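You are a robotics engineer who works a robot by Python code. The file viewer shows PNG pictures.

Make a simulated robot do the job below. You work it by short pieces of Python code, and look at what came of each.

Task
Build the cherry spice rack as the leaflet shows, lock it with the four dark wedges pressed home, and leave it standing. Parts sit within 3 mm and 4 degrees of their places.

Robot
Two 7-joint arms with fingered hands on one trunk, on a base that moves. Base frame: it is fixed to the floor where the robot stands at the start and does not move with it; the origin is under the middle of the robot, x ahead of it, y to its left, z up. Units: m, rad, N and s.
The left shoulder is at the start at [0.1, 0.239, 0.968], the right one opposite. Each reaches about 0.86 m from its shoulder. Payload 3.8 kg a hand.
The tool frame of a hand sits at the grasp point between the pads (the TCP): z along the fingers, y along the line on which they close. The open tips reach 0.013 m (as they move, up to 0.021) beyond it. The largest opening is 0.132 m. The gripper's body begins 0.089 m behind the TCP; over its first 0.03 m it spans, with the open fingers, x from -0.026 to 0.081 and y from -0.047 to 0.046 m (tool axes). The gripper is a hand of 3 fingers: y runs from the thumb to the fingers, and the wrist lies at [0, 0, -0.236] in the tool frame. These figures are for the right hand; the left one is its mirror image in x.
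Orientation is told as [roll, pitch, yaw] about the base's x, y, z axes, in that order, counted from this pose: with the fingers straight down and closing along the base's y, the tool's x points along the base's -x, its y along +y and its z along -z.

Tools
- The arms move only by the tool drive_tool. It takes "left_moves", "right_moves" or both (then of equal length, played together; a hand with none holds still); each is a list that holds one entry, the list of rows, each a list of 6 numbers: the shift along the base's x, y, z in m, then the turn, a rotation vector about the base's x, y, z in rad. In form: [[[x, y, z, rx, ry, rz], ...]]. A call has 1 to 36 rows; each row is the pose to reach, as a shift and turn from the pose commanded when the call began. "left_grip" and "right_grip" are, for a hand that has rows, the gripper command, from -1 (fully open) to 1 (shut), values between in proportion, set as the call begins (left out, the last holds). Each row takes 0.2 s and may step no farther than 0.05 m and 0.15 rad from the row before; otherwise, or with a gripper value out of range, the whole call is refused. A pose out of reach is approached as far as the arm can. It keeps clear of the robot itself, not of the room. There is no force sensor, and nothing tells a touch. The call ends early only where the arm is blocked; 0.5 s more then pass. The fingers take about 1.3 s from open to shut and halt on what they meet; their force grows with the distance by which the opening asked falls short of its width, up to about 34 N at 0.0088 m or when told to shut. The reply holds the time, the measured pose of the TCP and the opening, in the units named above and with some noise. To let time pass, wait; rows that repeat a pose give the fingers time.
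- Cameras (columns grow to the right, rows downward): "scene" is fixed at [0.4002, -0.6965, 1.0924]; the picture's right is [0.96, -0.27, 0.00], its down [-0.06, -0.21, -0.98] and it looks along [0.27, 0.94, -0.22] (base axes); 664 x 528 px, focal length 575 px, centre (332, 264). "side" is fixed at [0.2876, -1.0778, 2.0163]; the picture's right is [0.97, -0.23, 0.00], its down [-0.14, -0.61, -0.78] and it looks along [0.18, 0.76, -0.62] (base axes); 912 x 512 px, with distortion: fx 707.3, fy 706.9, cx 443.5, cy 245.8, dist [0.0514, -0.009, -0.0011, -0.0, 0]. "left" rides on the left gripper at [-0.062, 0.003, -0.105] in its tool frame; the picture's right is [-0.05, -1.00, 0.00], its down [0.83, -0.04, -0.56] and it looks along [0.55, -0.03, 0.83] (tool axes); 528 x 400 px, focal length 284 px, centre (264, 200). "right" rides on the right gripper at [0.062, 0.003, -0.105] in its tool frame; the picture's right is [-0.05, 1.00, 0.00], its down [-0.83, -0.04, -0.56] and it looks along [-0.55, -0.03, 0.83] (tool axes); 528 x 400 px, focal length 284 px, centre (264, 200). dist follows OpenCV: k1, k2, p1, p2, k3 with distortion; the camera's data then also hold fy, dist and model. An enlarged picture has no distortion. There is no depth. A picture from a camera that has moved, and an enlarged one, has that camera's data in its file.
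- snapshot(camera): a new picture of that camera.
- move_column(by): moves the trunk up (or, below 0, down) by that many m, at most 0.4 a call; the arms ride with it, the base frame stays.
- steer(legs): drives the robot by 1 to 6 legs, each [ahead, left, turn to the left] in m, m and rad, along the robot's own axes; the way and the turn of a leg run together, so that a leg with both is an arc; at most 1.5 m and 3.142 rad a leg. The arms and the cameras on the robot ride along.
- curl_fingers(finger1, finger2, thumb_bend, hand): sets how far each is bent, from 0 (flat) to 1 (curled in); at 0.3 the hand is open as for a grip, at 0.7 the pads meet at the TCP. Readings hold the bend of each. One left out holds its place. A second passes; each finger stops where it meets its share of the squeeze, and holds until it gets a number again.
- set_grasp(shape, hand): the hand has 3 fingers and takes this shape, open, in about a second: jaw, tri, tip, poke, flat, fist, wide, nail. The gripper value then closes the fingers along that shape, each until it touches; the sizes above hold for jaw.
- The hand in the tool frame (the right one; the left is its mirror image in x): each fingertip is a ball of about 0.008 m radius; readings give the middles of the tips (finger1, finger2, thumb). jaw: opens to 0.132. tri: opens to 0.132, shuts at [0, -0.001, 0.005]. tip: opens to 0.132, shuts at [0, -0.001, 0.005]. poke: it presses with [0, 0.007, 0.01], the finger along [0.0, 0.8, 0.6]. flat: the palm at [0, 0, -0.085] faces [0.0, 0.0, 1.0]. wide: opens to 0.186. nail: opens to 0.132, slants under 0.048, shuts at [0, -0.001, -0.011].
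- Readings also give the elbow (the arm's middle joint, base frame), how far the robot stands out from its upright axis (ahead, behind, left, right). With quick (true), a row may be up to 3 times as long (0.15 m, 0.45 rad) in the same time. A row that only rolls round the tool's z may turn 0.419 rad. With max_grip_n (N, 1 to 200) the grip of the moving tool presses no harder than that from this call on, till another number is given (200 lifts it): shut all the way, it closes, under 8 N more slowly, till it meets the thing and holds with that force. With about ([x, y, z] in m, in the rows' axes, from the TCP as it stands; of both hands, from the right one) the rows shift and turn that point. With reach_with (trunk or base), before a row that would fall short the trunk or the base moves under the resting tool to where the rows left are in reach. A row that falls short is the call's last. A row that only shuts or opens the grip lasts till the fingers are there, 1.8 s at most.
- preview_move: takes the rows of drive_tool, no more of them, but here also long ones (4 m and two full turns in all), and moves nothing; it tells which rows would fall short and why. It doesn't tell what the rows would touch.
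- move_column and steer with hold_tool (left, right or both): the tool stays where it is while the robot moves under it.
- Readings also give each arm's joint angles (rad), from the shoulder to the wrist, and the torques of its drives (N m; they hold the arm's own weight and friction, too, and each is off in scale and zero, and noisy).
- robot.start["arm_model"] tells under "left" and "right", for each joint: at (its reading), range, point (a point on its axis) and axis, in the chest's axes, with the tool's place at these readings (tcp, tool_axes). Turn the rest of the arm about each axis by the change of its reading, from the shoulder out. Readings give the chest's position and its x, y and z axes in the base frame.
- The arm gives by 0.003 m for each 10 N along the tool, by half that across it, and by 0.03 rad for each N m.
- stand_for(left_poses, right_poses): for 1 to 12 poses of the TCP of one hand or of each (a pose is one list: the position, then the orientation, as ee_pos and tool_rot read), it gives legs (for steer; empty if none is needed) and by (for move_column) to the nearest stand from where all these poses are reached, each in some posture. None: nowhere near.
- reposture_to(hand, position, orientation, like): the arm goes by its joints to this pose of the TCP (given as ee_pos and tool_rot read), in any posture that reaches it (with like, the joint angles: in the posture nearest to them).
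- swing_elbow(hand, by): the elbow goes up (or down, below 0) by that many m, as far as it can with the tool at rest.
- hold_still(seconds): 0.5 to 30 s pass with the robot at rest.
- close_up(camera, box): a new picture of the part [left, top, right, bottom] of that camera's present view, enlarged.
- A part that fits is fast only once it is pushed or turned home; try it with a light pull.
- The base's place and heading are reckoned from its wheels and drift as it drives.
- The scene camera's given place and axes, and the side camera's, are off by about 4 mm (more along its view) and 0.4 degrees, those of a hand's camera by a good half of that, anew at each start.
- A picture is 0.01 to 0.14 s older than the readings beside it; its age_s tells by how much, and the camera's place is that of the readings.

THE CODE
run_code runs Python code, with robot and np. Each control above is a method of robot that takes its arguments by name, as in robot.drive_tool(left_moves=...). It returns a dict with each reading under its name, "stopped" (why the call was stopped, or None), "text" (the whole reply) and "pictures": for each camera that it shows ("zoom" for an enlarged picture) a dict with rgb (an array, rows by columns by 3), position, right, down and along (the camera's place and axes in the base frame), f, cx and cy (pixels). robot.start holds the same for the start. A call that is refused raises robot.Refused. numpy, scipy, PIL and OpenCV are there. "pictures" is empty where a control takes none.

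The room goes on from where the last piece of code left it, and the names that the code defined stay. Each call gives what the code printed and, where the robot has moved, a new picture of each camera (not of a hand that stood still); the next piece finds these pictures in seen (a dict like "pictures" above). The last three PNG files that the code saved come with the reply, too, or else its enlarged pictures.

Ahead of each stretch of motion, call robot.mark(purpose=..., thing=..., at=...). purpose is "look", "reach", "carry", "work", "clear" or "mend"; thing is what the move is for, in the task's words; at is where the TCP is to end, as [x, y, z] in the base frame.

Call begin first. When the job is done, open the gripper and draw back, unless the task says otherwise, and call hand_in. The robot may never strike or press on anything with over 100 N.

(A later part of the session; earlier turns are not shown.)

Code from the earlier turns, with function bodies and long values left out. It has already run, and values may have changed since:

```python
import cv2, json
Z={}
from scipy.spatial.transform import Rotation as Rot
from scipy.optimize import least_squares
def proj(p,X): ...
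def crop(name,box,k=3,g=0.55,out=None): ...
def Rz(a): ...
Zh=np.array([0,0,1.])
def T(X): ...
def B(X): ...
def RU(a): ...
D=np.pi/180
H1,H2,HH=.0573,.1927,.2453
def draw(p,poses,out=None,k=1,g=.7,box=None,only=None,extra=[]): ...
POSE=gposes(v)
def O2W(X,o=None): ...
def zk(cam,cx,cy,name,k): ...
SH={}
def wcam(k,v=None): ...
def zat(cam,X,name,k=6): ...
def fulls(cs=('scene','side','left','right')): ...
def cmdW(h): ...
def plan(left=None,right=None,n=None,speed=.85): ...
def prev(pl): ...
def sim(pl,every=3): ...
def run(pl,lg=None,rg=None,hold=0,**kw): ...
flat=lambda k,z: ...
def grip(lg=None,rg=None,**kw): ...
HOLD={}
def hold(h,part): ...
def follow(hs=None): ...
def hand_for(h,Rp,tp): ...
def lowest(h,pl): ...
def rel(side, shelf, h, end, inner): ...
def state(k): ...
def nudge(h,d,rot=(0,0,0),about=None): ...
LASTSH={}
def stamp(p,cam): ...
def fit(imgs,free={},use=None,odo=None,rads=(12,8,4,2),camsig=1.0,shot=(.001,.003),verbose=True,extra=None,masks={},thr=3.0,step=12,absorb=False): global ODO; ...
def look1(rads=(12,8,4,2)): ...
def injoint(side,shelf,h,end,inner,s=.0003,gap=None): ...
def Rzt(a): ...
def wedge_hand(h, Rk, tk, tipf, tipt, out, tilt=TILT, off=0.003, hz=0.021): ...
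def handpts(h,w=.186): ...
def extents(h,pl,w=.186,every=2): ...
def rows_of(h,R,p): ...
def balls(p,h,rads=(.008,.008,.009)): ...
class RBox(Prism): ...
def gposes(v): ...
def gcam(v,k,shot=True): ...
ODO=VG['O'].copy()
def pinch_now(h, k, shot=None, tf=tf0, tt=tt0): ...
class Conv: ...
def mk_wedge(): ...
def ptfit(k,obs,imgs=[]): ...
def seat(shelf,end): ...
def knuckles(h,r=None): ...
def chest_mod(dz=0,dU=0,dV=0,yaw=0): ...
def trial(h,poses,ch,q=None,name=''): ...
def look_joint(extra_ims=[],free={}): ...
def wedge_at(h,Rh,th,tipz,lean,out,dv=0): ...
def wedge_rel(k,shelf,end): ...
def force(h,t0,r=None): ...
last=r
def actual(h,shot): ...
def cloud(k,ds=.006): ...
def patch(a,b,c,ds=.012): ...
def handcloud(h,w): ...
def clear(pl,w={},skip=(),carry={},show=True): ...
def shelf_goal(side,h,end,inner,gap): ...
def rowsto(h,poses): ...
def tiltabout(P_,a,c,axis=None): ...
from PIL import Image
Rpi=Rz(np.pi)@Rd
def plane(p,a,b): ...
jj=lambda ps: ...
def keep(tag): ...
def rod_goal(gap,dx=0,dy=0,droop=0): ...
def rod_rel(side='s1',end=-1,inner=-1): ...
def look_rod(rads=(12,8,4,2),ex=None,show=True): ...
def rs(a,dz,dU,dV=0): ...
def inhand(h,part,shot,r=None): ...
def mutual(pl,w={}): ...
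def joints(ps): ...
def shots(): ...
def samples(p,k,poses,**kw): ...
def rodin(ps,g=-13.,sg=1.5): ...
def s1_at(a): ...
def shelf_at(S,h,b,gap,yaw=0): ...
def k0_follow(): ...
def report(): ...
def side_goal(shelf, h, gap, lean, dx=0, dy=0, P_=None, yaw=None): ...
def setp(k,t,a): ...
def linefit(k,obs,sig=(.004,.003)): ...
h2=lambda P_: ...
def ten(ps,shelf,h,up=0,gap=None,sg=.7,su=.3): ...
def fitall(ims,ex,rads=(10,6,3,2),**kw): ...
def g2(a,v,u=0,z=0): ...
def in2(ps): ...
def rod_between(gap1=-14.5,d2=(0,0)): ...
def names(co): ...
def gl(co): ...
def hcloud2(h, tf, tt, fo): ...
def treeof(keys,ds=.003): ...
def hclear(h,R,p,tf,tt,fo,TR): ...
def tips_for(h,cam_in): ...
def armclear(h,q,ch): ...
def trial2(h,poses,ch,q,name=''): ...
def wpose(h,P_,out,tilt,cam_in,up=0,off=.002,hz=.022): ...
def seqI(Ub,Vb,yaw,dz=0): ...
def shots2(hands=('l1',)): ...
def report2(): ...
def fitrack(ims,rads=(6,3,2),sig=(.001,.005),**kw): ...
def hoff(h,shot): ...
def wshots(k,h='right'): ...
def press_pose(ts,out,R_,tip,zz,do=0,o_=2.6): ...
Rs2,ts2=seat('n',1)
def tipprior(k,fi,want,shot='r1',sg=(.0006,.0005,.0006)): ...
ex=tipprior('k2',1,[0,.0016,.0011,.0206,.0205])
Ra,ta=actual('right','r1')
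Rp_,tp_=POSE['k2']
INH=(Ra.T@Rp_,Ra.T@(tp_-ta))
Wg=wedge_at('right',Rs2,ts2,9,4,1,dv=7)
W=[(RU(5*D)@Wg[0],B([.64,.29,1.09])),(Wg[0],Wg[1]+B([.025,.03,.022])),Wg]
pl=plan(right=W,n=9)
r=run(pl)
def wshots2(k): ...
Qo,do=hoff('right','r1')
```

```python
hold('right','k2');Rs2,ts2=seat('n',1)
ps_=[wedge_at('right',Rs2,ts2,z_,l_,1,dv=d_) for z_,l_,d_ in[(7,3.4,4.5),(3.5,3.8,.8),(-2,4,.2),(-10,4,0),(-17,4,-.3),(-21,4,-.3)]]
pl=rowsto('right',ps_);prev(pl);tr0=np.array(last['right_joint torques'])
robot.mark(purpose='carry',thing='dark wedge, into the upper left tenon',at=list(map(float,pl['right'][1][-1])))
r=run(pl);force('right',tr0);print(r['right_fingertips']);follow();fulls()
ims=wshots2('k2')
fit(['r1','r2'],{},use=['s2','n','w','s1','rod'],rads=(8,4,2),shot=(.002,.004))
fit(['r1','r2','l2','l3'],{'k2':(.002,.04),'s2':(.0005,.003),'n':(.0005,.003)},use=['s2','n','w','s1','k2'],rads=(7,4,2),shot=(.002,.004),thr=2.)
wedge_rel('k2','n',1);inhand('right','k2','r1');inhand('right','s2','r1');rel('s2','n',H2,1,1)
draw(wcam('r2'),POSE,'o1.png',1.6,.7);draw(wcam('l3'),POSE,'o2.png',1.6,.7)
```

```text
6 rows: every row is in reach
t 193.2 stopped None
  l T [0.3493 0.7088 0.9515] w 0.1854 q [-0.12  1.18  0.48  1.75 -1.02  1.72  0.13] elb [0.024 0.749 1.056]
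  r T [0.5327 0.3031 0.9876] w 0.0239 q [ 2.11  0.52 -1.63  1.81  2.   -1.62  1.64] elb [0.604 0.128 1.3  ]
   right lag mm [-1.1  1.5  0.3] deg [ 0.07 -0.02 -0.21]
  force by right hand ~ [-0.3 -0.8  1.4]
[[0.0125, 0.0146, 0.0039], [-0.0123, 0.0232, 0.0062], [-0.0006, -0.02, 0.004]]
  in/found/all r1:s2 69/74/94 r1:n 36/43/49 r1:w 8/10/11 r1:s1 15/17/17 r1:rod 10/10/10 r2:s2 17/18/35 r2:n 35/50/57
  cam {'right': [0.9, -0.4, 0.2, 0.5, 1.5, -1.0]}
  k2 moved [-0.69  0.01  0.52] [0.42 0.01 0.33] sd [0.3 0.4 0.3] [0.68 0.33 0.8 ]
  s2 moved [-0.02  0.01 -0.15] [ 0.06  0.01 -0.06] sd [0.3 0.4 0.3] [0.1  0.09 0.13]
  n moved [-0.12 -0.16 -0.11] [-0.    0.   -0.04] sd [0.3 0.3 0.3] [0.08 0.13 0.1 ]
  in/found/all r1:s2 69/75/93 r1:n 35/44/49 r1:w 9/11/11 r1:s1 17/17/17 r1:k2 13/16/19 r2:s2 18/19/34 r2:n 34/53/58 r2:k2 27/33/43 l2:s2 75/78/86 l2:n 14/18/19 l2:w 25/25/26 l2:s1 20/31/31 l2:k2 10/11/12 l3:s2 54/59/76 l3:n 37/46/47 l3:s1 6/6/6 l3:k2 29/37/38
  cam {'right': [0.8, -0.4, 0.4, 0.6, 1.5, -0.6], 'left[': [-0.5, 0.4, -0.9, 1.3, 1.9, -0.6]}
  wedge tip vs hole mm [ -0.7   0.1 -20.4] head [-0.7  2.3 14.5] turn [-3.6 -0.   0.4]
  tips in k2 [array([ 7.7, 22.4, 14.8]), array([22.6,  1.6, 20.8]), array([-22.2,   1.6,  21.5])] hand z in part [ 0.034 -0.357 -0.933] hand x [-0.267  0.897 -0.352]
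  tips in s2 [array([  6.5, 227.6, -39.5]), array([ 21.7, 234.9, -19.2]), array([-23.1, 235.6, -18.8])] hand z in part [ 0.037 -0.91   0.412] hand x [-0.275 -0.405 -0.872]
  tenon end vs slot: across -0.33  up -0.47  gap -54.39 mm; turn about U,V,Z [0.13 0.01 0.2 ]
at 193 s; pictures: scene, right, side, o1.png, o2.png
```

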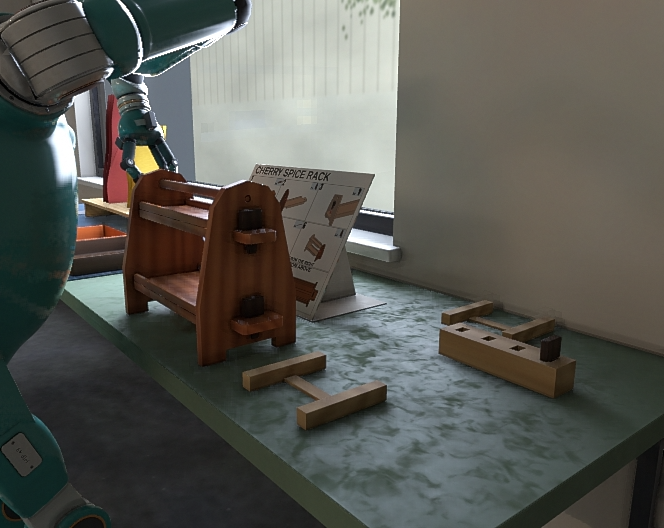

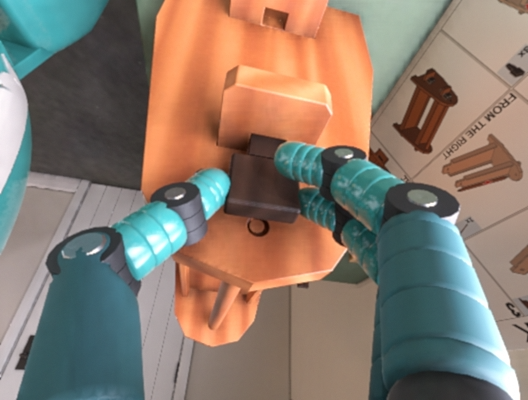

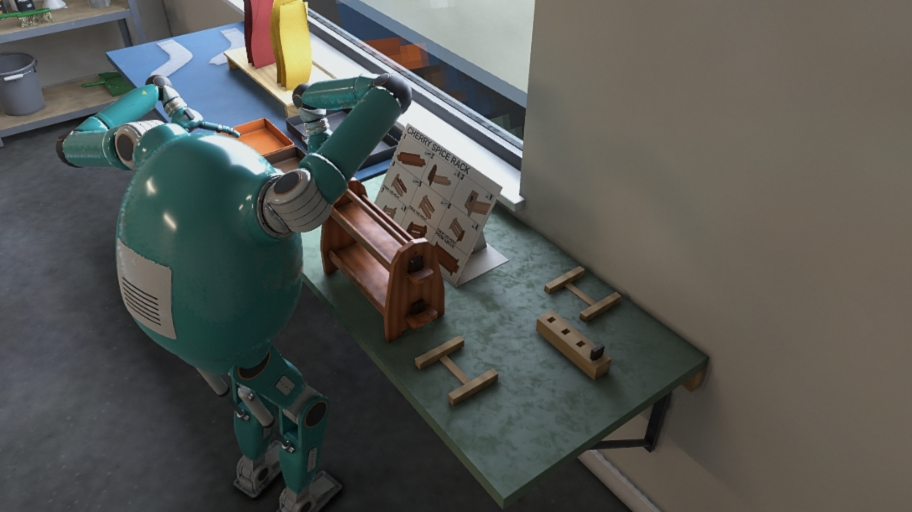

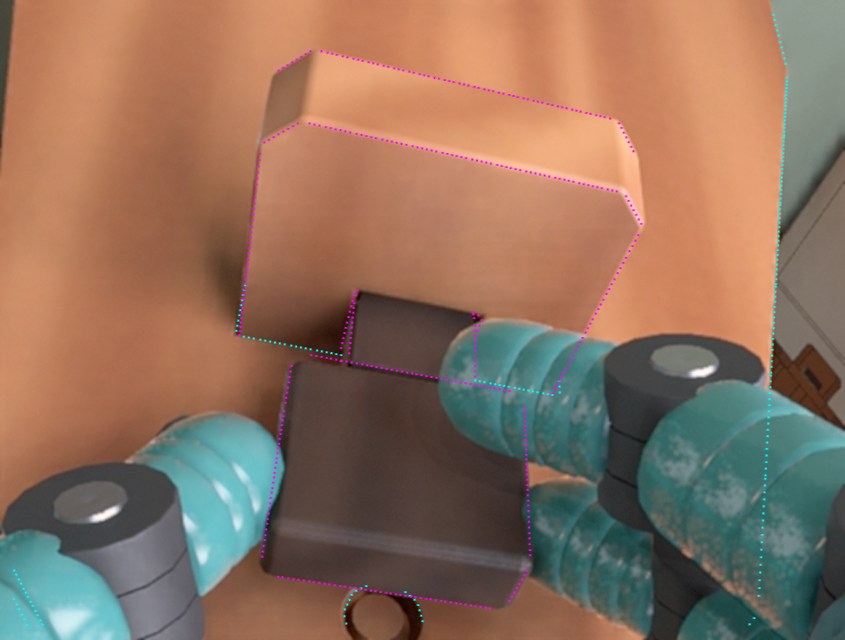

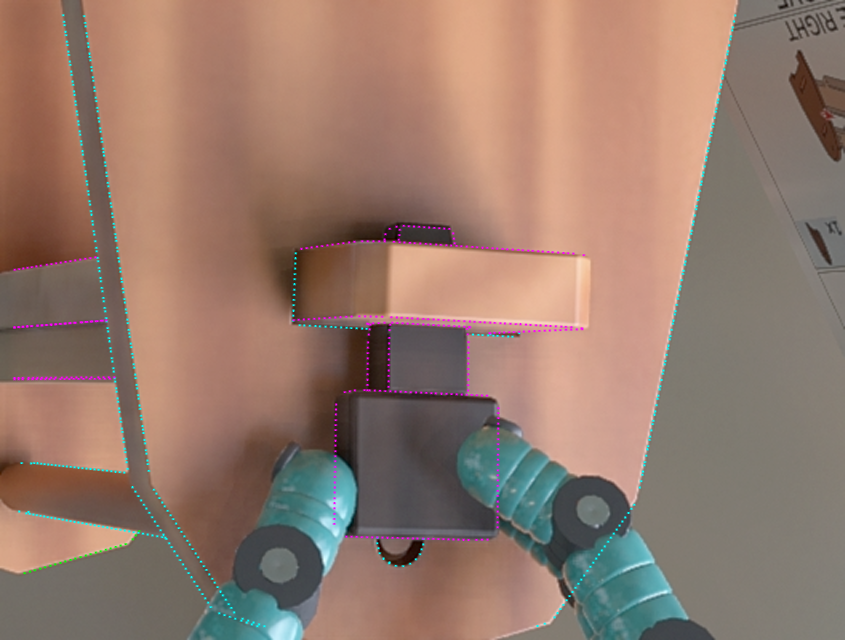

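```python
HOLD.pop('right');TR=treeof(['s1','s2','n','w','rod'])
def release_to_press(shelf,tilt,zz=21,o_=3.2):
    Rc,pc=cmdW('right');Qo,do=hoff('right','r1');print(T(do)*1e3)
    Rs_,ts_=seat(shelf,1);Rpr=RU(-tilt*D)@Rpi;tp=np.array([-.012,.0275,.005])
    Pp=press_pose(ts_,1,Rpr,tp,zz,do*.6,o_)
    pl2=plan(right=[nudge('right',[0,5,9]),(Rot.from_matrix([Rc,Rpr]).mean([.75,.25]).as_matrix(),pc+B([-.003,.008,.004+zz*1e-3])),Pp],n=5)
    pl1=rowsto('right',[nudge('right',[0,1,0]),nudge('right',[0,2,0])]);pl={'right':(Rot.concatenate([pl1['right'][0],pl2['right'][0]]),np.vstack([pl1['right'][1],pl2['right'][1]]))}
    for i in range(len(pl['right'][1])):
        R_=Rz(ODO[2])@pl['right'][0][i].as_matrix();p_=O2W(pl['right'][1][i])+do
        print([(T(R_@np.array(a)+p_-ts_)*1e3).round(1) for a in(tp,[0,-.0285,.004])],hclear('right',R_,p_,tp,[0,-.0285,.004],[.012,.0275,.005],TR))
    return pl
pl=release_to_press('n',26)
if prev(pl):
    robot.mark(purpose='reach',thing='dark wedge, to press it',at=list(map(float,pl['right'][1][-1])))
    r=run(pl,rg=.58);print(r['right_fingertips']);fulls()
    Rs2,ts2=seat('n',1);POSE['k2']=(Rs2,ts2+Zh*.0015);ims=wshots2('k2')
    fit(['r1','r2'],{},use=['s2','n','w','s1','rod'],rads=(10,5,2),shot=(.002,.004))
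    fit(['r1','r2','l2','l3'],{'k2':(.002,.02),'s2':(.0005,.003),'n':(.0005,.003)},use=['s2','n','w','s1','k2'],rads=(5,3,2),shot=(.002,.004),thr=2.)
    wedge_rel('k2','n',1);inhand('right','k2','r1');inhand('right','s2','r1');rel('s2','n',H2,1,1)
    draw(wcam('r2'),POSE,'o1.png',1.6,.7);draw(wcam('l3'),POSE,'o2.png',1.6,.7)
```

```text
[ 0.0347  0.9464 -0.3386]
[array([26. ,  8.2, 35.8]), array([-31.2,   4.4,  36.5])] cam:100s2 f:8s2 ftip:7s2 o:21n otip:18n palm:66s2 t:3s2 ttip:3s2
[array([26. ,  9.2, 35.8]), array([-31.2,   5.4,  36.5])] cam:101s2 f:9s2 ftip:8s2 o:21n otip:18n palm:67s2 t:4s2 ttip:4s2
[array([25.8, 12.4, 46.1]), array([-31.4,   8.8,  46.7])] cam:108s2 f:13s2 ftip:11s2 o:31n otip:28n palm:77s2 t:7s2 ttip:7s2
[array([21.6, 13.2, 61.6]), array([-35.7,  13.9,  60.8])] cam:119s2 f:13s2 ftip:11s2 o:34s2 otip:33s2 palm:90s2 t:13s2 ttip:12s2
[array([14.7, 11.2, 61.9]), array([-42.4,  16.3,  59.7])] cam:120s2 f:11s2 ftip:9s2 o:32s2 otip:31s2 palm:91s2 t:17s2 ttip:14s2
[array([ 5.2,  6.6, 60.5]), array([-51.2,  15.9,  56.8])] cam:116s2 f:6s2 ftip:5s2 o:28s2 otip:26s2 palm:87s2 t:19s2 ttip:16s2
[array([ 0. ,  3.6, 58.9]), array([-56. ,  14.8,  54.5])] cam:113s2 f:3s2 ftip:2s2 o:24s2 otip:23s2 palm:84s2 t:19s2 ttip:16s2
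7 rows: every row is in reach
t 195.9 stopped None
  l T [0.3493 0.7089 0.9515] w 0.1854 q [-0.12  1.18  0.48  1.75 -1.02  1.72  0.13] elb [0.024 0.749 1.056]
  r T [0.5104 0.3063 1.0095] w 0.0394 q [ 2.18  0.5  -1.64  1.8   2.12 -1.62  1.92] elb [0.593 0.137 1.319]
   right lag mm [0.2 0.9 1.8] deg [ 0.21  0.21 -0.19]
[[0.0121, 0.0271, 0.0049], [-0.0121, 0.0277, 0.0043], [0.0001, -0.0298, 0.0045]]
  in/found/all r1:s2 57/58/78 r1:n 42/56/62 r1:s1 17/19/19 r1:rod 12/12/12 r2:s2 39/42/48 r2:n 34/53/56
  cam {'right': [0.7, -0.5, 0.8, -0.0, 3.4, -1.5]}
  k2 moved [-0.09  0.01 -0.18] [ 0.11 -0.62 -1.47] sd [0.4 0.4 0.3] [0.67 0.35 0.74]
  s2 moved [ 0.13  0.07 -0.17] [ 0.06  0.02 -0.02] sd [0.4 0.4 0.3] [0.1  0.09 0.13]
  n moved [ 0.23  0.02 -0.05] [ 0.   -0.03 -0.01] sd [0.3 0.4 0.3] [0.08 0.13 0.1 ]
  in/found/all r1:s2 58/61/78 r1:n 47/56/62 r1:s1 16/19/19 r1:k2 12/14/15 r2:s2 41/43/49 r2:n 39/56/56 r2:k2 17/29/34 l2:s2 76/77/86 l2:n 13/19/19 l2:w 24/25/26 l2:s1 22/31/31 l2:k2 9/11/12 l3:s2 62/63/69 l3:n 38/45/47 l3:s1 5/5/5 l3:k2 28/34/41
  cam {'right': [0.9, -0.5, 1.0, 0.3, 2.9, -1.0], 'left[': [-0.2, 0.5, -0.7, 1.5, 1.7, -0.5]}
  wedge tip vs hole mm [ -0.    0.1 -33.6] head [-0.4 -0.   1.4] turn [ 0.1 -0.6 -1.5]
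  tips in k2 [array([ 0.4, 25. , 47.6]), array([ 1.7,  3.6, 58.7]), array([-56.1,  12.9,  53.9])] hand z in part [ 0.001 -0.439 -0.898] hand x [-0.03   0.898 -0.439]
  tips in s2 [array([ -0.1, 248.8, -38.9]), array([  0.6, 259.9, -17.3]), array([-56.9, 254.5, -27.9])] hand z in part [ 0.001 -0.9    0.436] hand x [-0.005 -0.436 -0.9  ]
  tenon end vs slot: across -0.25  up -0.39  gap -54.53 mm; turn about U,V,Z [ 0.08 -0.04  0.2 ]
at 196 s; pictures: scene, right, side, o1.png, o2.png
```

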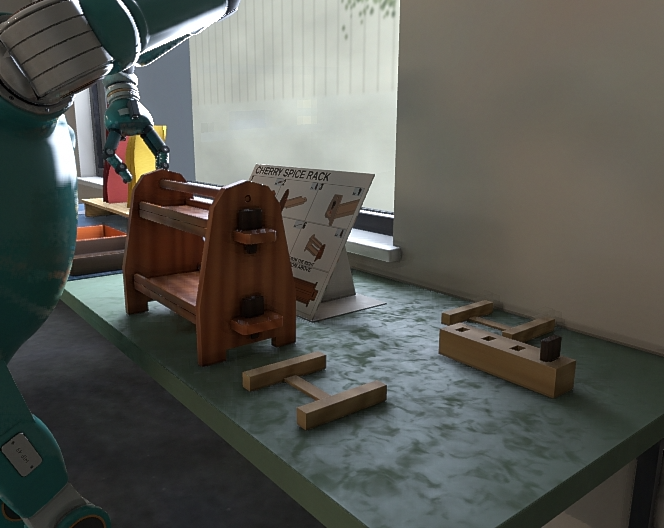

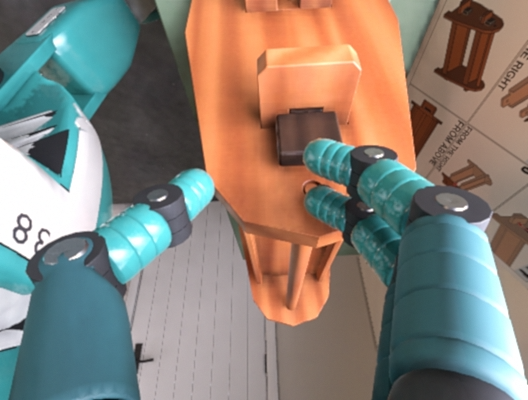

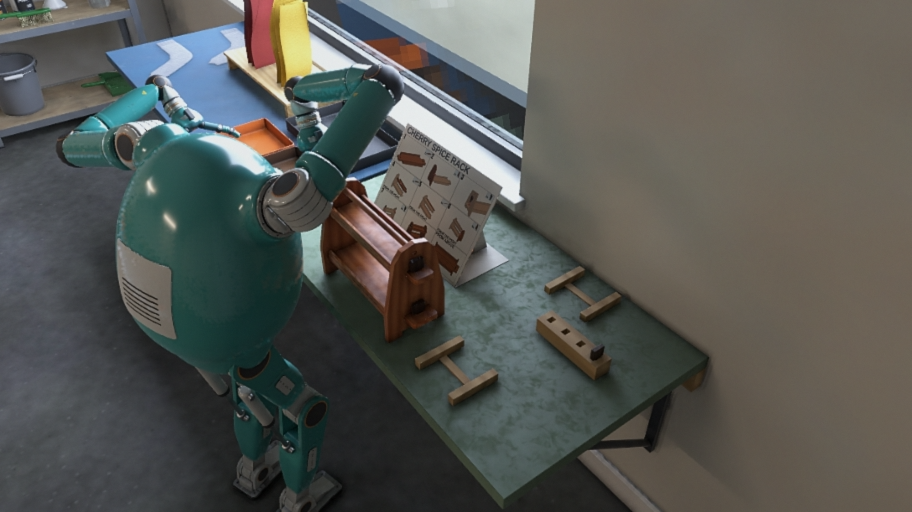

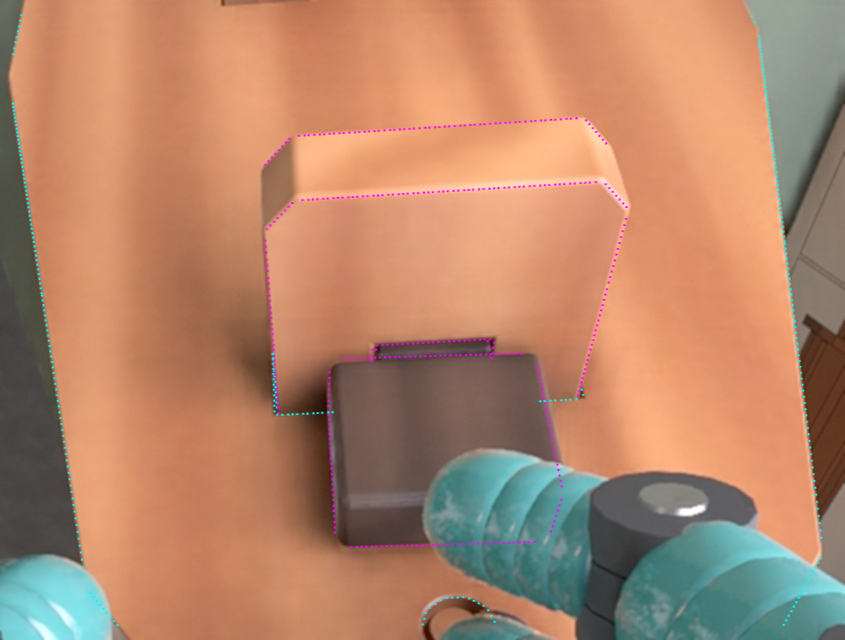

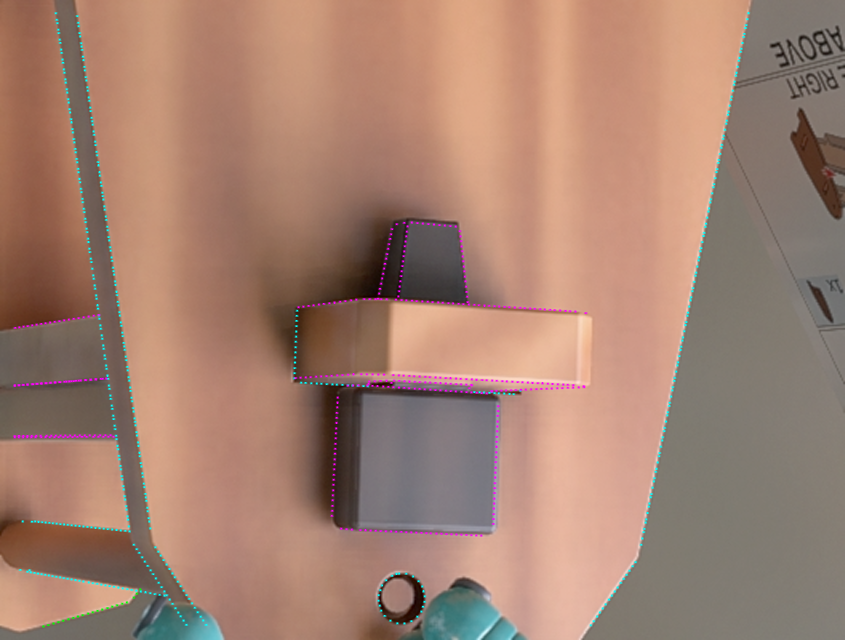

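```python
pl=rowsto('right',[nudge('right',[u_,v_,z_]) for u_,v_,z_ in[(-1.5,-.3,-9),(-2.5,-.5,-17),(-3,-.6,-22),(-3.5,-1.1,-25.7),(-4,-1.6,-29.1)]]);prev(pl)
tr0=np.array(last['right_joint torques'])
robot.mark(purpose='work',thing='dark wedge, pressed home',at=list(map(float,pl['right'][1][-1])))
r=run(pl);force('right',tr0);print(r['right_fingertips']);fulls()
Rs2,ts2=seat('n',1);POSE['k2']=(Rs2,ts2);ims=wshots2('k2')
fit(['r1','r2'],{},use=['s2','n','w','s1','rod'],rads=(10,5,2),shot=(.002,.006))
fit(['r1','r2','l2','l3'],{'k2':(.002,.02),'s2':(.0005,.003),'n':(.0005,.003),'w':(.0005,.003)},use=['s2','n','w','s1','k2'],rads=(5,3,2),shot=(.002,.006),thr=2.)
wedge_rel('k2','n',1);inhand('right','k2','r1');rel('s2','n',H2,1,1);rel('s2','w',H1,1,1)
draw(wcam('r2'),POSE,'o1.png',1.6,.7);crop('l3',(0,0,528,400),1.6,.7,'o2.png')
```

```text
5 rows: every row is in reach
t 197.3 stopped None
  l T [0.3475 0.7073 0.9508] w 0.1854 q [-0.12  1.18  0.47  1.75 -1.03  1.72  0.13] elb [0.024 0.749 1.056]
  r T [0.5086 0.3052 0.9866] w 0.0407 q [ 2.15  0.46 -1.67  1.81  2.07 -1.59  1.96] elb [0.593 0.149 1.309]
   right lag mm [2.3 1.5 8. ] deg [-0.35 -1.34 -0.06]
  force by right hand ~ [ -4.2   1.  -21.1]
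[[0.0121, 0.0271, 0.0049], [-0.0123, 0.0279, 0.0039], [0.0001, -0.0298, 0.0045]]
  in/found/all r1:s2 63/68/89 r1:n 32/40/43 r1:w 4/7/7 r1:s1 16/17/17 r1:rod 7/7/8 r2:s2 24/29/33 r2:n 36/53/54
  cam {'right': [0.2, -0.4, 1.0, 0.1, -2.9, -1.7]}
  k2 moved [-0.41  0.08 -0.2 ] [ 0.85 -0.57  0.1 ] sd [0.4 0.4 0.4] [0.76 0.37 0.86]
  s2 moved [0.06 0.19 0.12] [0.04 0.05 0.03] sd [0.4 0.4 0.3] [0.11 0.1  0.14]
  n moved [-0.07 -0.22 -0.17] [-0.02  0.02 -0.01] sd [0.4 0.4 0.3] [0.1  0.13 0.11]
  w moved [ 0.02  0.   -0.1 ] [-0.02 -0.02 -0.04] sd [0.4 0.5 0.4] [0.13 0.17 0.14]
  in/found/all r1:s2 65/71/89 r1:n 36/40/42 r1:w 4/7/7 r1:s1 16/17/17 r1:k2 9/12/16 r2:s2 24/30/35 r2:n 39/54/54 r2:k2 20/32/36 l2:s2 77/79/85 l2:n 12/18/19 l2:w 22/25/26 l2:s1 22/31/32 l2:k2 12/12/12 l3:s2 39/42/60 l3:n 38/48/49 l3:k2 22/32/39
  cam {'right': [0.3, -0.3, 0.8, 0.4, -2.9, -1.1], 'left[': [-0.2, -1.0, -0.8, 0.8, 1.8, 2.5]}
  wedge tip vs hole mm [ -0.    0.8 -35. ] head [-0.4  0.3  0. ] turn [ 0.9 -0.6  0.1]
  tips in k2 [array([-1. , 24.1, 28.1]), array([-0.4,  2.8, 40.2]), array([-58. ,  13.9,  33.5])] hand z in part [ 0.005 -0.458 -0.889] hand x [ 0.008  0.889 -0.458]
  tenon end vs slot: across -0.47  up -0.79  gap -54.24 mm; turn about U,V,Z [ 0.02 -0.06  0.16]
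  tenon end vs slot: across 0.01  up -0.06  gap -54.46 mm; turn about U,V,Z [0.01 0.   0.11]
at 197 s; pictures: scene, right, side, o1.png, o2.png
```

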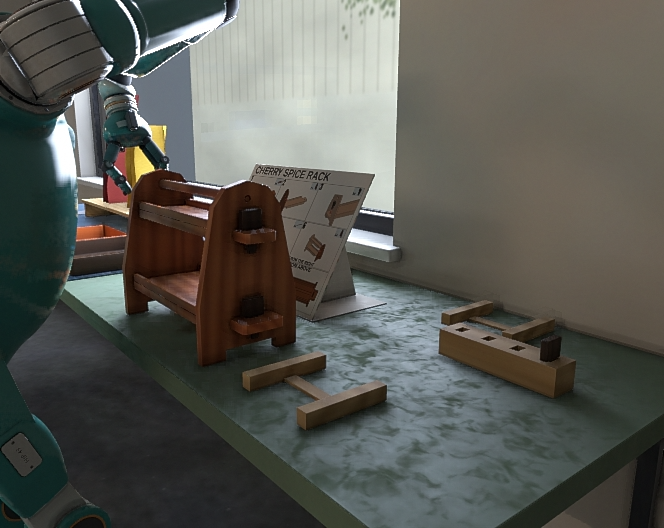

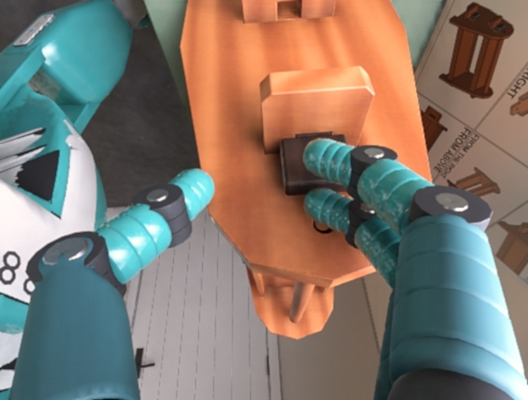

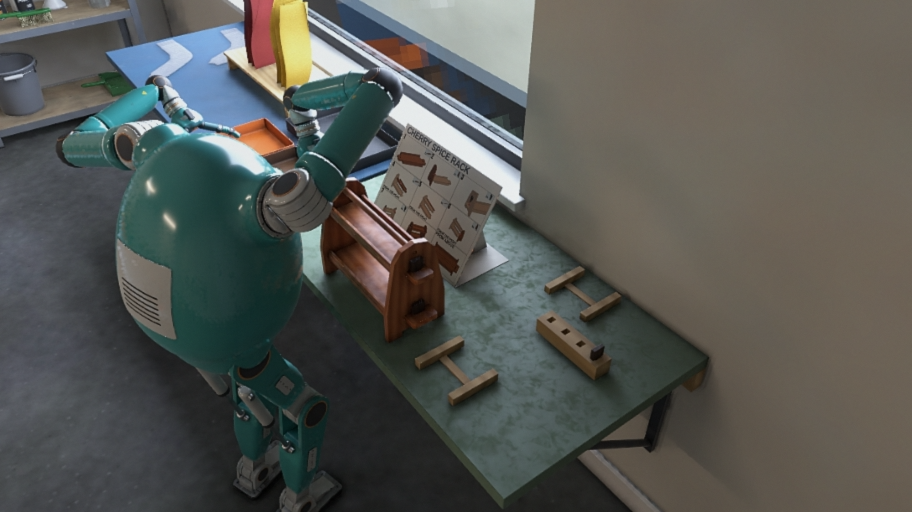

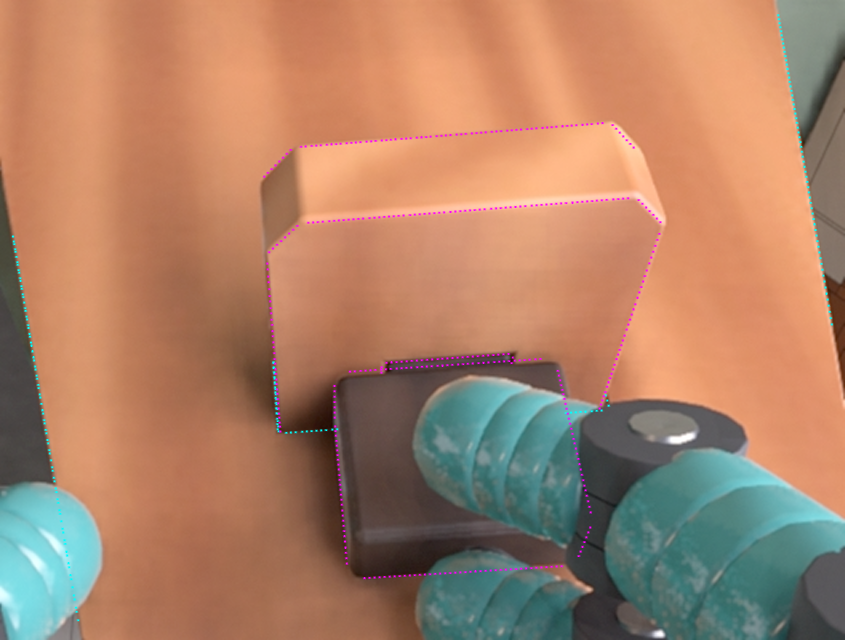

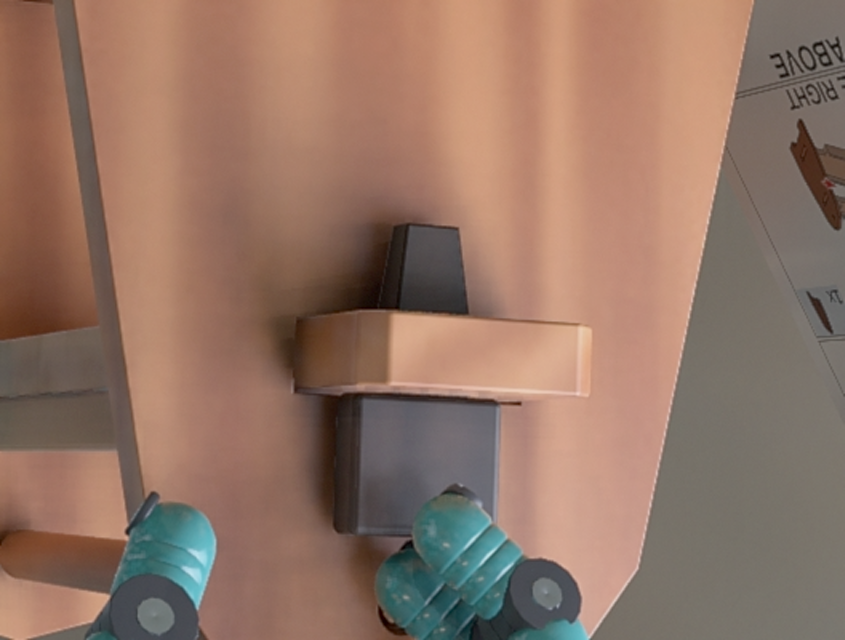

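```python
POSE['k2']=seat('n',1);TR=treeof(['s1','s2','n','w','rod','k2'])
tf_,tt_,_=tips_for('right',False);fo_=[.012,.06,.005]
for tilt in(38,42,46):
    for up in(.044,.03,.014):
        Rq,pq=wpose('right',seat('w',1),1,tilt,False,up,off=.004);print(tilt,up,hclear('right',Rq,pq,tf_,tt_,fo_,TR))
for tilt in(38,42,46):
    for zz in(22,3):
        tp=np.array([-.012,.0275,.005]);Rq,pq=press_pose(seat('w',1)[1],1,RU(-tilt*D)@Rpi,tp,zz,0,3.2);print('press',tilt,zz,hclear('right',Rq,pq,tp,[0,-.0285,.004],[.012,.0275,.005],TR))
RkC,pkC=wpose('right',POSE['k3'],1,38,False,.05,off=.0016,hz=.022)
W=[nudge('right',[1,2,12]),nudge('right',[6,16,36]),(RU(-14*D)@Rpi,B([.60,.27,1.085])),(RU(-10*D)@Rpi,B([.68,.0,1.07])),(RU(12*D)@RkC,B([.76,-.27,.97])),(RkC,pkC)]
pl=plan(right=W);ok=prev(pl);clear(pl,{'right':.104});sim(pl)
```

```text
38 0.044 cam:68n f:5s2 ftip:3s2 o:30s2 otip:28s2 palm:21n t:4s2 ttip:2s2
38 0.03 cam:71n f:5s2 ftip:3s2 o:30s2 otip:28s2 palm:16n t:4s2 ttip:2s2
38 0.014 cam:78n f:5s2 ftip:3s2 o:19w otip:17w palm:12n t:4s2 ttip:2s2
42 0.044 cam:72n f:5s2 ftip:3s2 o:29s2 otip:26s2 palm:25n t:4s2 ttip:2s2
42 0.03 cam:76n f:5s2 ftip:3s2 o:29s2 otip:26s2 palm:22n t:4s2 ttip:2s2
42 0.014 cam:84n f:5s2 ftip:3s2 o:18w otip:16w palm:17n t:4s2 ttip:2s2
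46 0.044 cam:76n f:5s2 ftip:3s2 o:27s2 otip:25s2 palm:29n t:4s2 ttip:2s2
46 0.03 cam:81n f:5s2 ftip:3s2 o:28s2 otip:25s2 palm:28n t:4s2 ttip:2s2
46 0.014 cam:90n f:5s2 ftip:3s2 o:17w otip:15w palm:23n t:4s2 ttip:2s2
press 38 22 cam:78n f:1n ftip:2s2 o:22s2 otip:20s2 palm:25n t:13s2 ttip:11s2
press 38 3 cam:85n f:4s2 ftip:2s2 o:21w otip:18w palm:16n t:13s2 ttip:11s2
press 42 22 cam:82n f:4s2 ftip:2s2 o:22s2 otip:19s2 palm:30n t:13s2 ttip:11s2
press 42 3 cam:91n f:4s2 ftip:2s2 o:19w otip:17w palm:21n t:13s2 ttip:11s2
press 46 22 cam:87n f:4s2 ftip:2s2 o:21s2 otip:18s2 palm:34n t:13s2 ttip:10s2
press 46 3 cam:97n f:4s2 ftip:2s2 o:18w otip:16w palm:27n t:13s2 ttip:10s2
24 rows: every row is in reach
   r hand 0s2 13s2 35s2 43 47 57 82 102 101 99 84 64 64 77 102 134 154 159 151 128 103 72 48 39k3
   r arm 175 200 211 210 206 203 201 199 198 198 198 198 198 197 197 196 194 192 189 184 176 165 155 148
   end q [ 1.27  1.53 -1.71  1.08  1.33 -1.12  0.11] elb [ 0.54 -0.22  1.19] err 0.0000
   r 0 [ 2.16  0.47 -1.66  1.8   2.09 -1.6   1.94] elb [0.59 0.14 1.31] err 0.0000
   r 3 [ 2.22  0.71 -1.58  1.78  2.11 -1.67  1.74] elb [0.6  0.07 1.35] err 0.0000
   r 6 [ 2.16  1.05 -1.6   1.86  2.01 -1.66  1.5 ] elb [ 0.6  -0.04  1.34] err 0.0000
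   r 9 [ 2.1   1.43 -1.63  2.01  1.92 -1.67  1.27] elb [ 0.56 -0.15  1.32] err 0.0000
   r 12 [ 2.01  1.69 -1.65  1.97  1.78 -1.71  0.91] elb [ 0.51 -0.22  1.3 ] err 0.0000
   r 15 [ 1.85  1.79 -1.68  1.82  1.58 -1.64  0.53] elb [ 0.48 -0.24  1.28] err 0.0000
   r 18 [ 1.64  1.79 -1.72  1.59  1.43 -1.44  0.23] elb [ 0.48 -0.24  1.26] err 0.0000
   r 21 [ 1.39  1.63 -1.75  1.25  1.34 -1.19  0.14] elb [ 0.52 -0.23  1.22] err 0.0000
   r 23 [ 1.27  1.53 -1.71  1.08  1.33 -1.12  0.11] elb [ 0.54 -0.22  1.19] err 0.0000
at 197 s; pictures: scene, side
```

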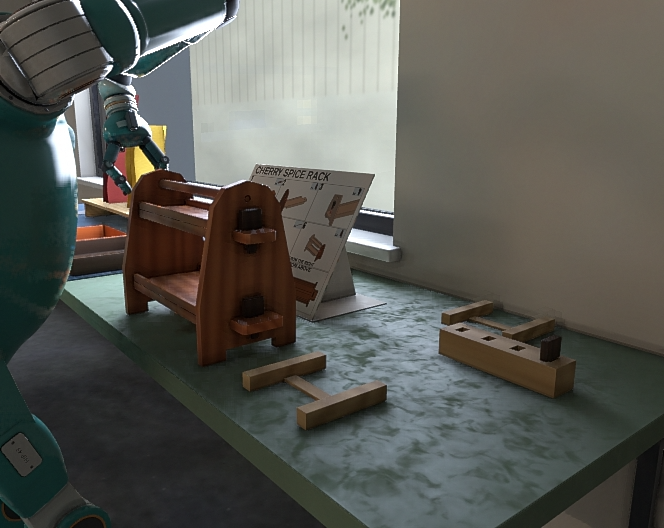

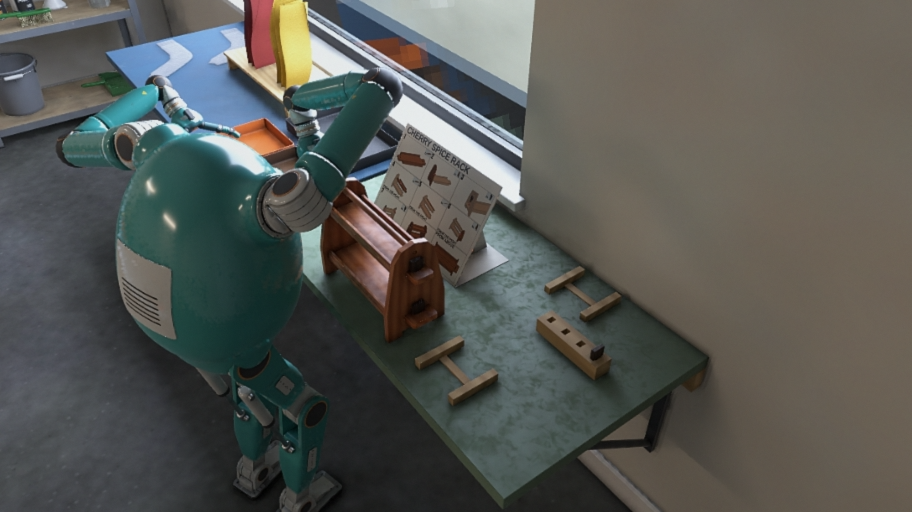

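```python
robot.mark(purpose='reach',thing='dark wedge',at=list(map(float,pl['right'][1][-1])))
r=run(pl);fulls()
ims=[zk('right',264,200,'r1',1),zat('right',POSE['k3'][1]+Zh*.015,'r2',2.2),zat('scene',POSE['k3'][1]+Zh*.02,'sk',6)]
draw(wcam('r2'),POSE,'o2.png',1.6,.7)
fit(['r1','r2'],{},use=['k3','blk'],rads=(12,6,3,2),shot=(.002,.004))
pinch_now('right','k3','r1',*tips_for('right',False)[:2])
draw(wcam('r2'),POSE,'o1.png',1.6,.7)
```

```text
t 202.6 stopped None
  l T [0.3489 0.7069 0.9509] w 0.1854 q [-0.12  1.18  0.48  1.75 -1.02  1.72  0.13] elb [0.024 0.749 1.056]
  r T [ 0.8048 -0.3898  0.8654] w 0.0393 q [ 1.44  1.52 -1.99  1.08  1.43 -1.04  0.12] elb [ 0.547 -0.208  1.208]
   right lag mm [-0.1 -0.8  1.5] deg [ 0.35 -0.01  0.08]
  in/found/all r1:k3 13/13/16 r1:blk 14/15/15 r2:k3 27/28/39 r2:blk 24/24/26
  cam {'right': [-0.5, -1.8, 8.8, 0.5, -1.2, -4.0]}
  pinch in wedge frame mm [array([26.8, -5.6, 68.5]), array([-23.6,  -5.8,  68.6])]  hand vs cmd [ 1.6 -7.6 -3.5]
at 203 s; pictures: scene, right, side, o2.png, o1.png
```

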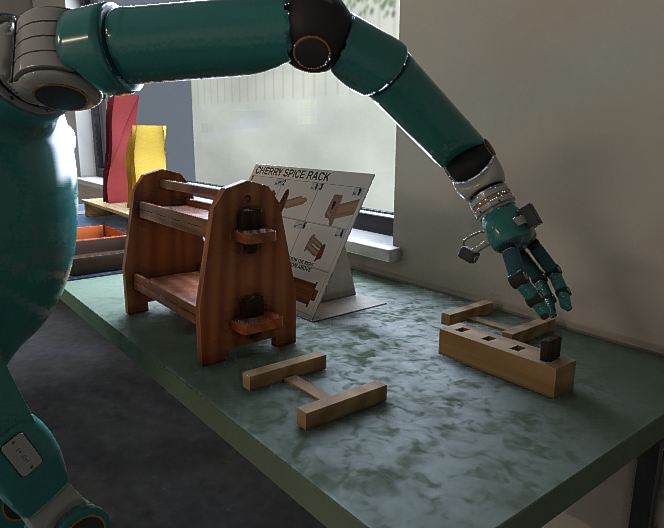

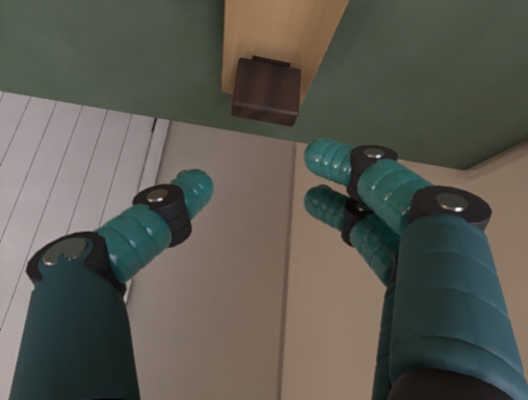

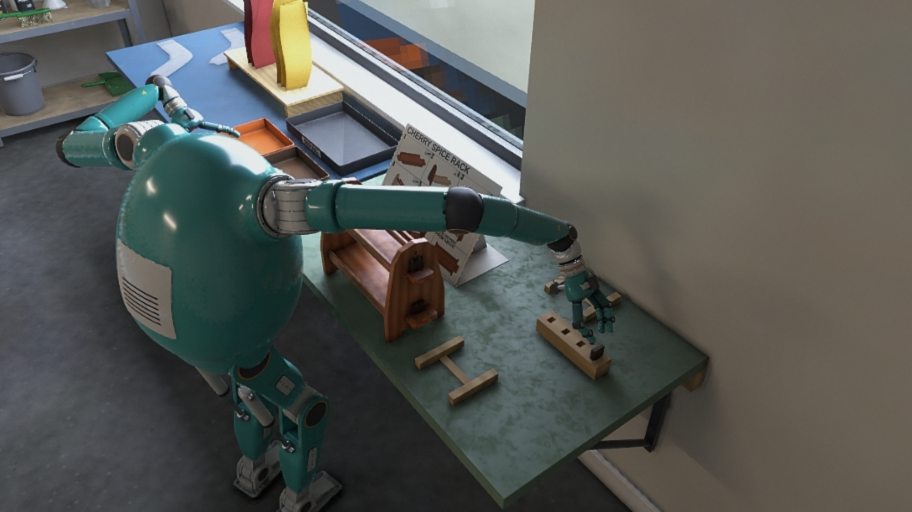

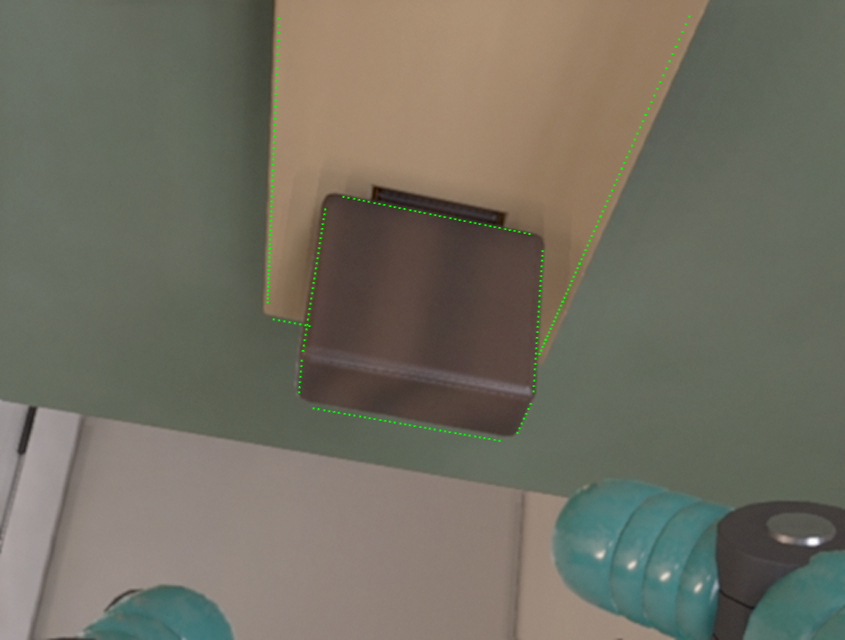

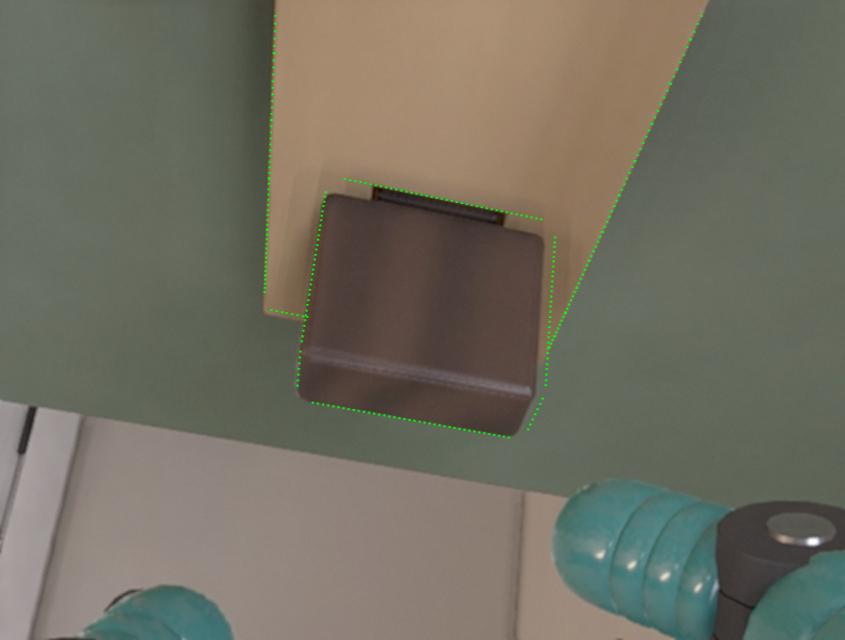

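```python
sh_=Z['r1']['shot'];SH[sh_]=np.zeros(6);LASTSH['right']=np.zeros(6)
def shotfit(obs,sig=(.0015,.004),pts=[]):
    shn=Z[obs[0][0]]['shot']
    def f(d):
        o=[]
        for im,k,a,b,uv in obs:
            R_,t_=POSE[k];p_=wcam(im,{shn:d});ua,ub=proj(p_,np.array([a,b])@R_.T+t_);n_=np.array([-(ub-ua)[1],(ub-ua)[0]]);n_/=np.linalg.norm(n_);o+=list((np.array(uv)-ua)@n_/.8)
        return np.r_[o,d/np.array([sig[0]]*3+[sig[1]]*3)]
    so=least_squares(f,np.zeros(6),x_scale=1e-3);SH[shn]=so.x;LASTSH[Z[obs[0][0]]['cam']]=so.x.copy();print('  shot',(so.x*1e3).round(1),so.fun[:-6].round(1))
s_=1/1.6
shotfit([('r2','k3',[-.0165,.005,.002],[-.0165,.005,.028],np.array([(323,202),(303,348)])*s_),('r2','k3',[.0165,.005,.002],[.0165,.005,.028],np.array([(544,243),(536,385)])*s_),
 ('r2','k3',[-.0165,-.0053,.0297],[.0165,-.0053,.0297],np.array([(312,402),(505,435)])*s_),('r2','k3',[-.0165,.0053,.0003],[.0165,.0053,.0003],np.array([(340,195),(530,232)])*s_)])
pinch_now('right','k3','r1',*tips_for('right',False)[:2])
def drawtips(name,out,k=1.3,g=.7,shot='r1',only=None):
    p_=wcam(name);im=draw(p_,POSE,None,k,g,only=only);Ra,ta=actual('right',shot)
    for a,rad in zip(last['right_fingertips'],(.008,.008,.009)):
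        X=Ra@np.array(a)+ta;u=proj(p_,X[None])[0]*k-.5;rr=rad*p_['f']/((X-p_['position'])@p_['along'])*k
        cv2.circle(im,(int(u[0]*16),int(u[1]*16)),int(rr*16),(255,0,0),1,cv2.LINE_AA,4)
    Image.fromarray(im).save(out)
zat('scene',POSE['k3'][1]+Zh*.045,'sk',6);zat('side',POSE['k3'][1]+Zh*.045,'dk',6)
draw(wcam('r2'),POSE,'o1.png',1.6,.7);drawtips('sk','o2.png',1.5);drawtips('dk','o3.png',1.3)
```

```text
shot [-0.3  0.6  0.5  1.2 -0.3  2.9] [ 1.9  0.3 -1.  -1.3 -1.2 -1.2  1.5  1. ]
  pinch in wedge frame mm [array([26.4,  1.5, 73.5]), array([-24. ,   1.4,  73.3])]  hand vs cmd [ 1.2 -0.5  1.4]
at 203 s; pictures: o1.png, o2.png, o3.png
```

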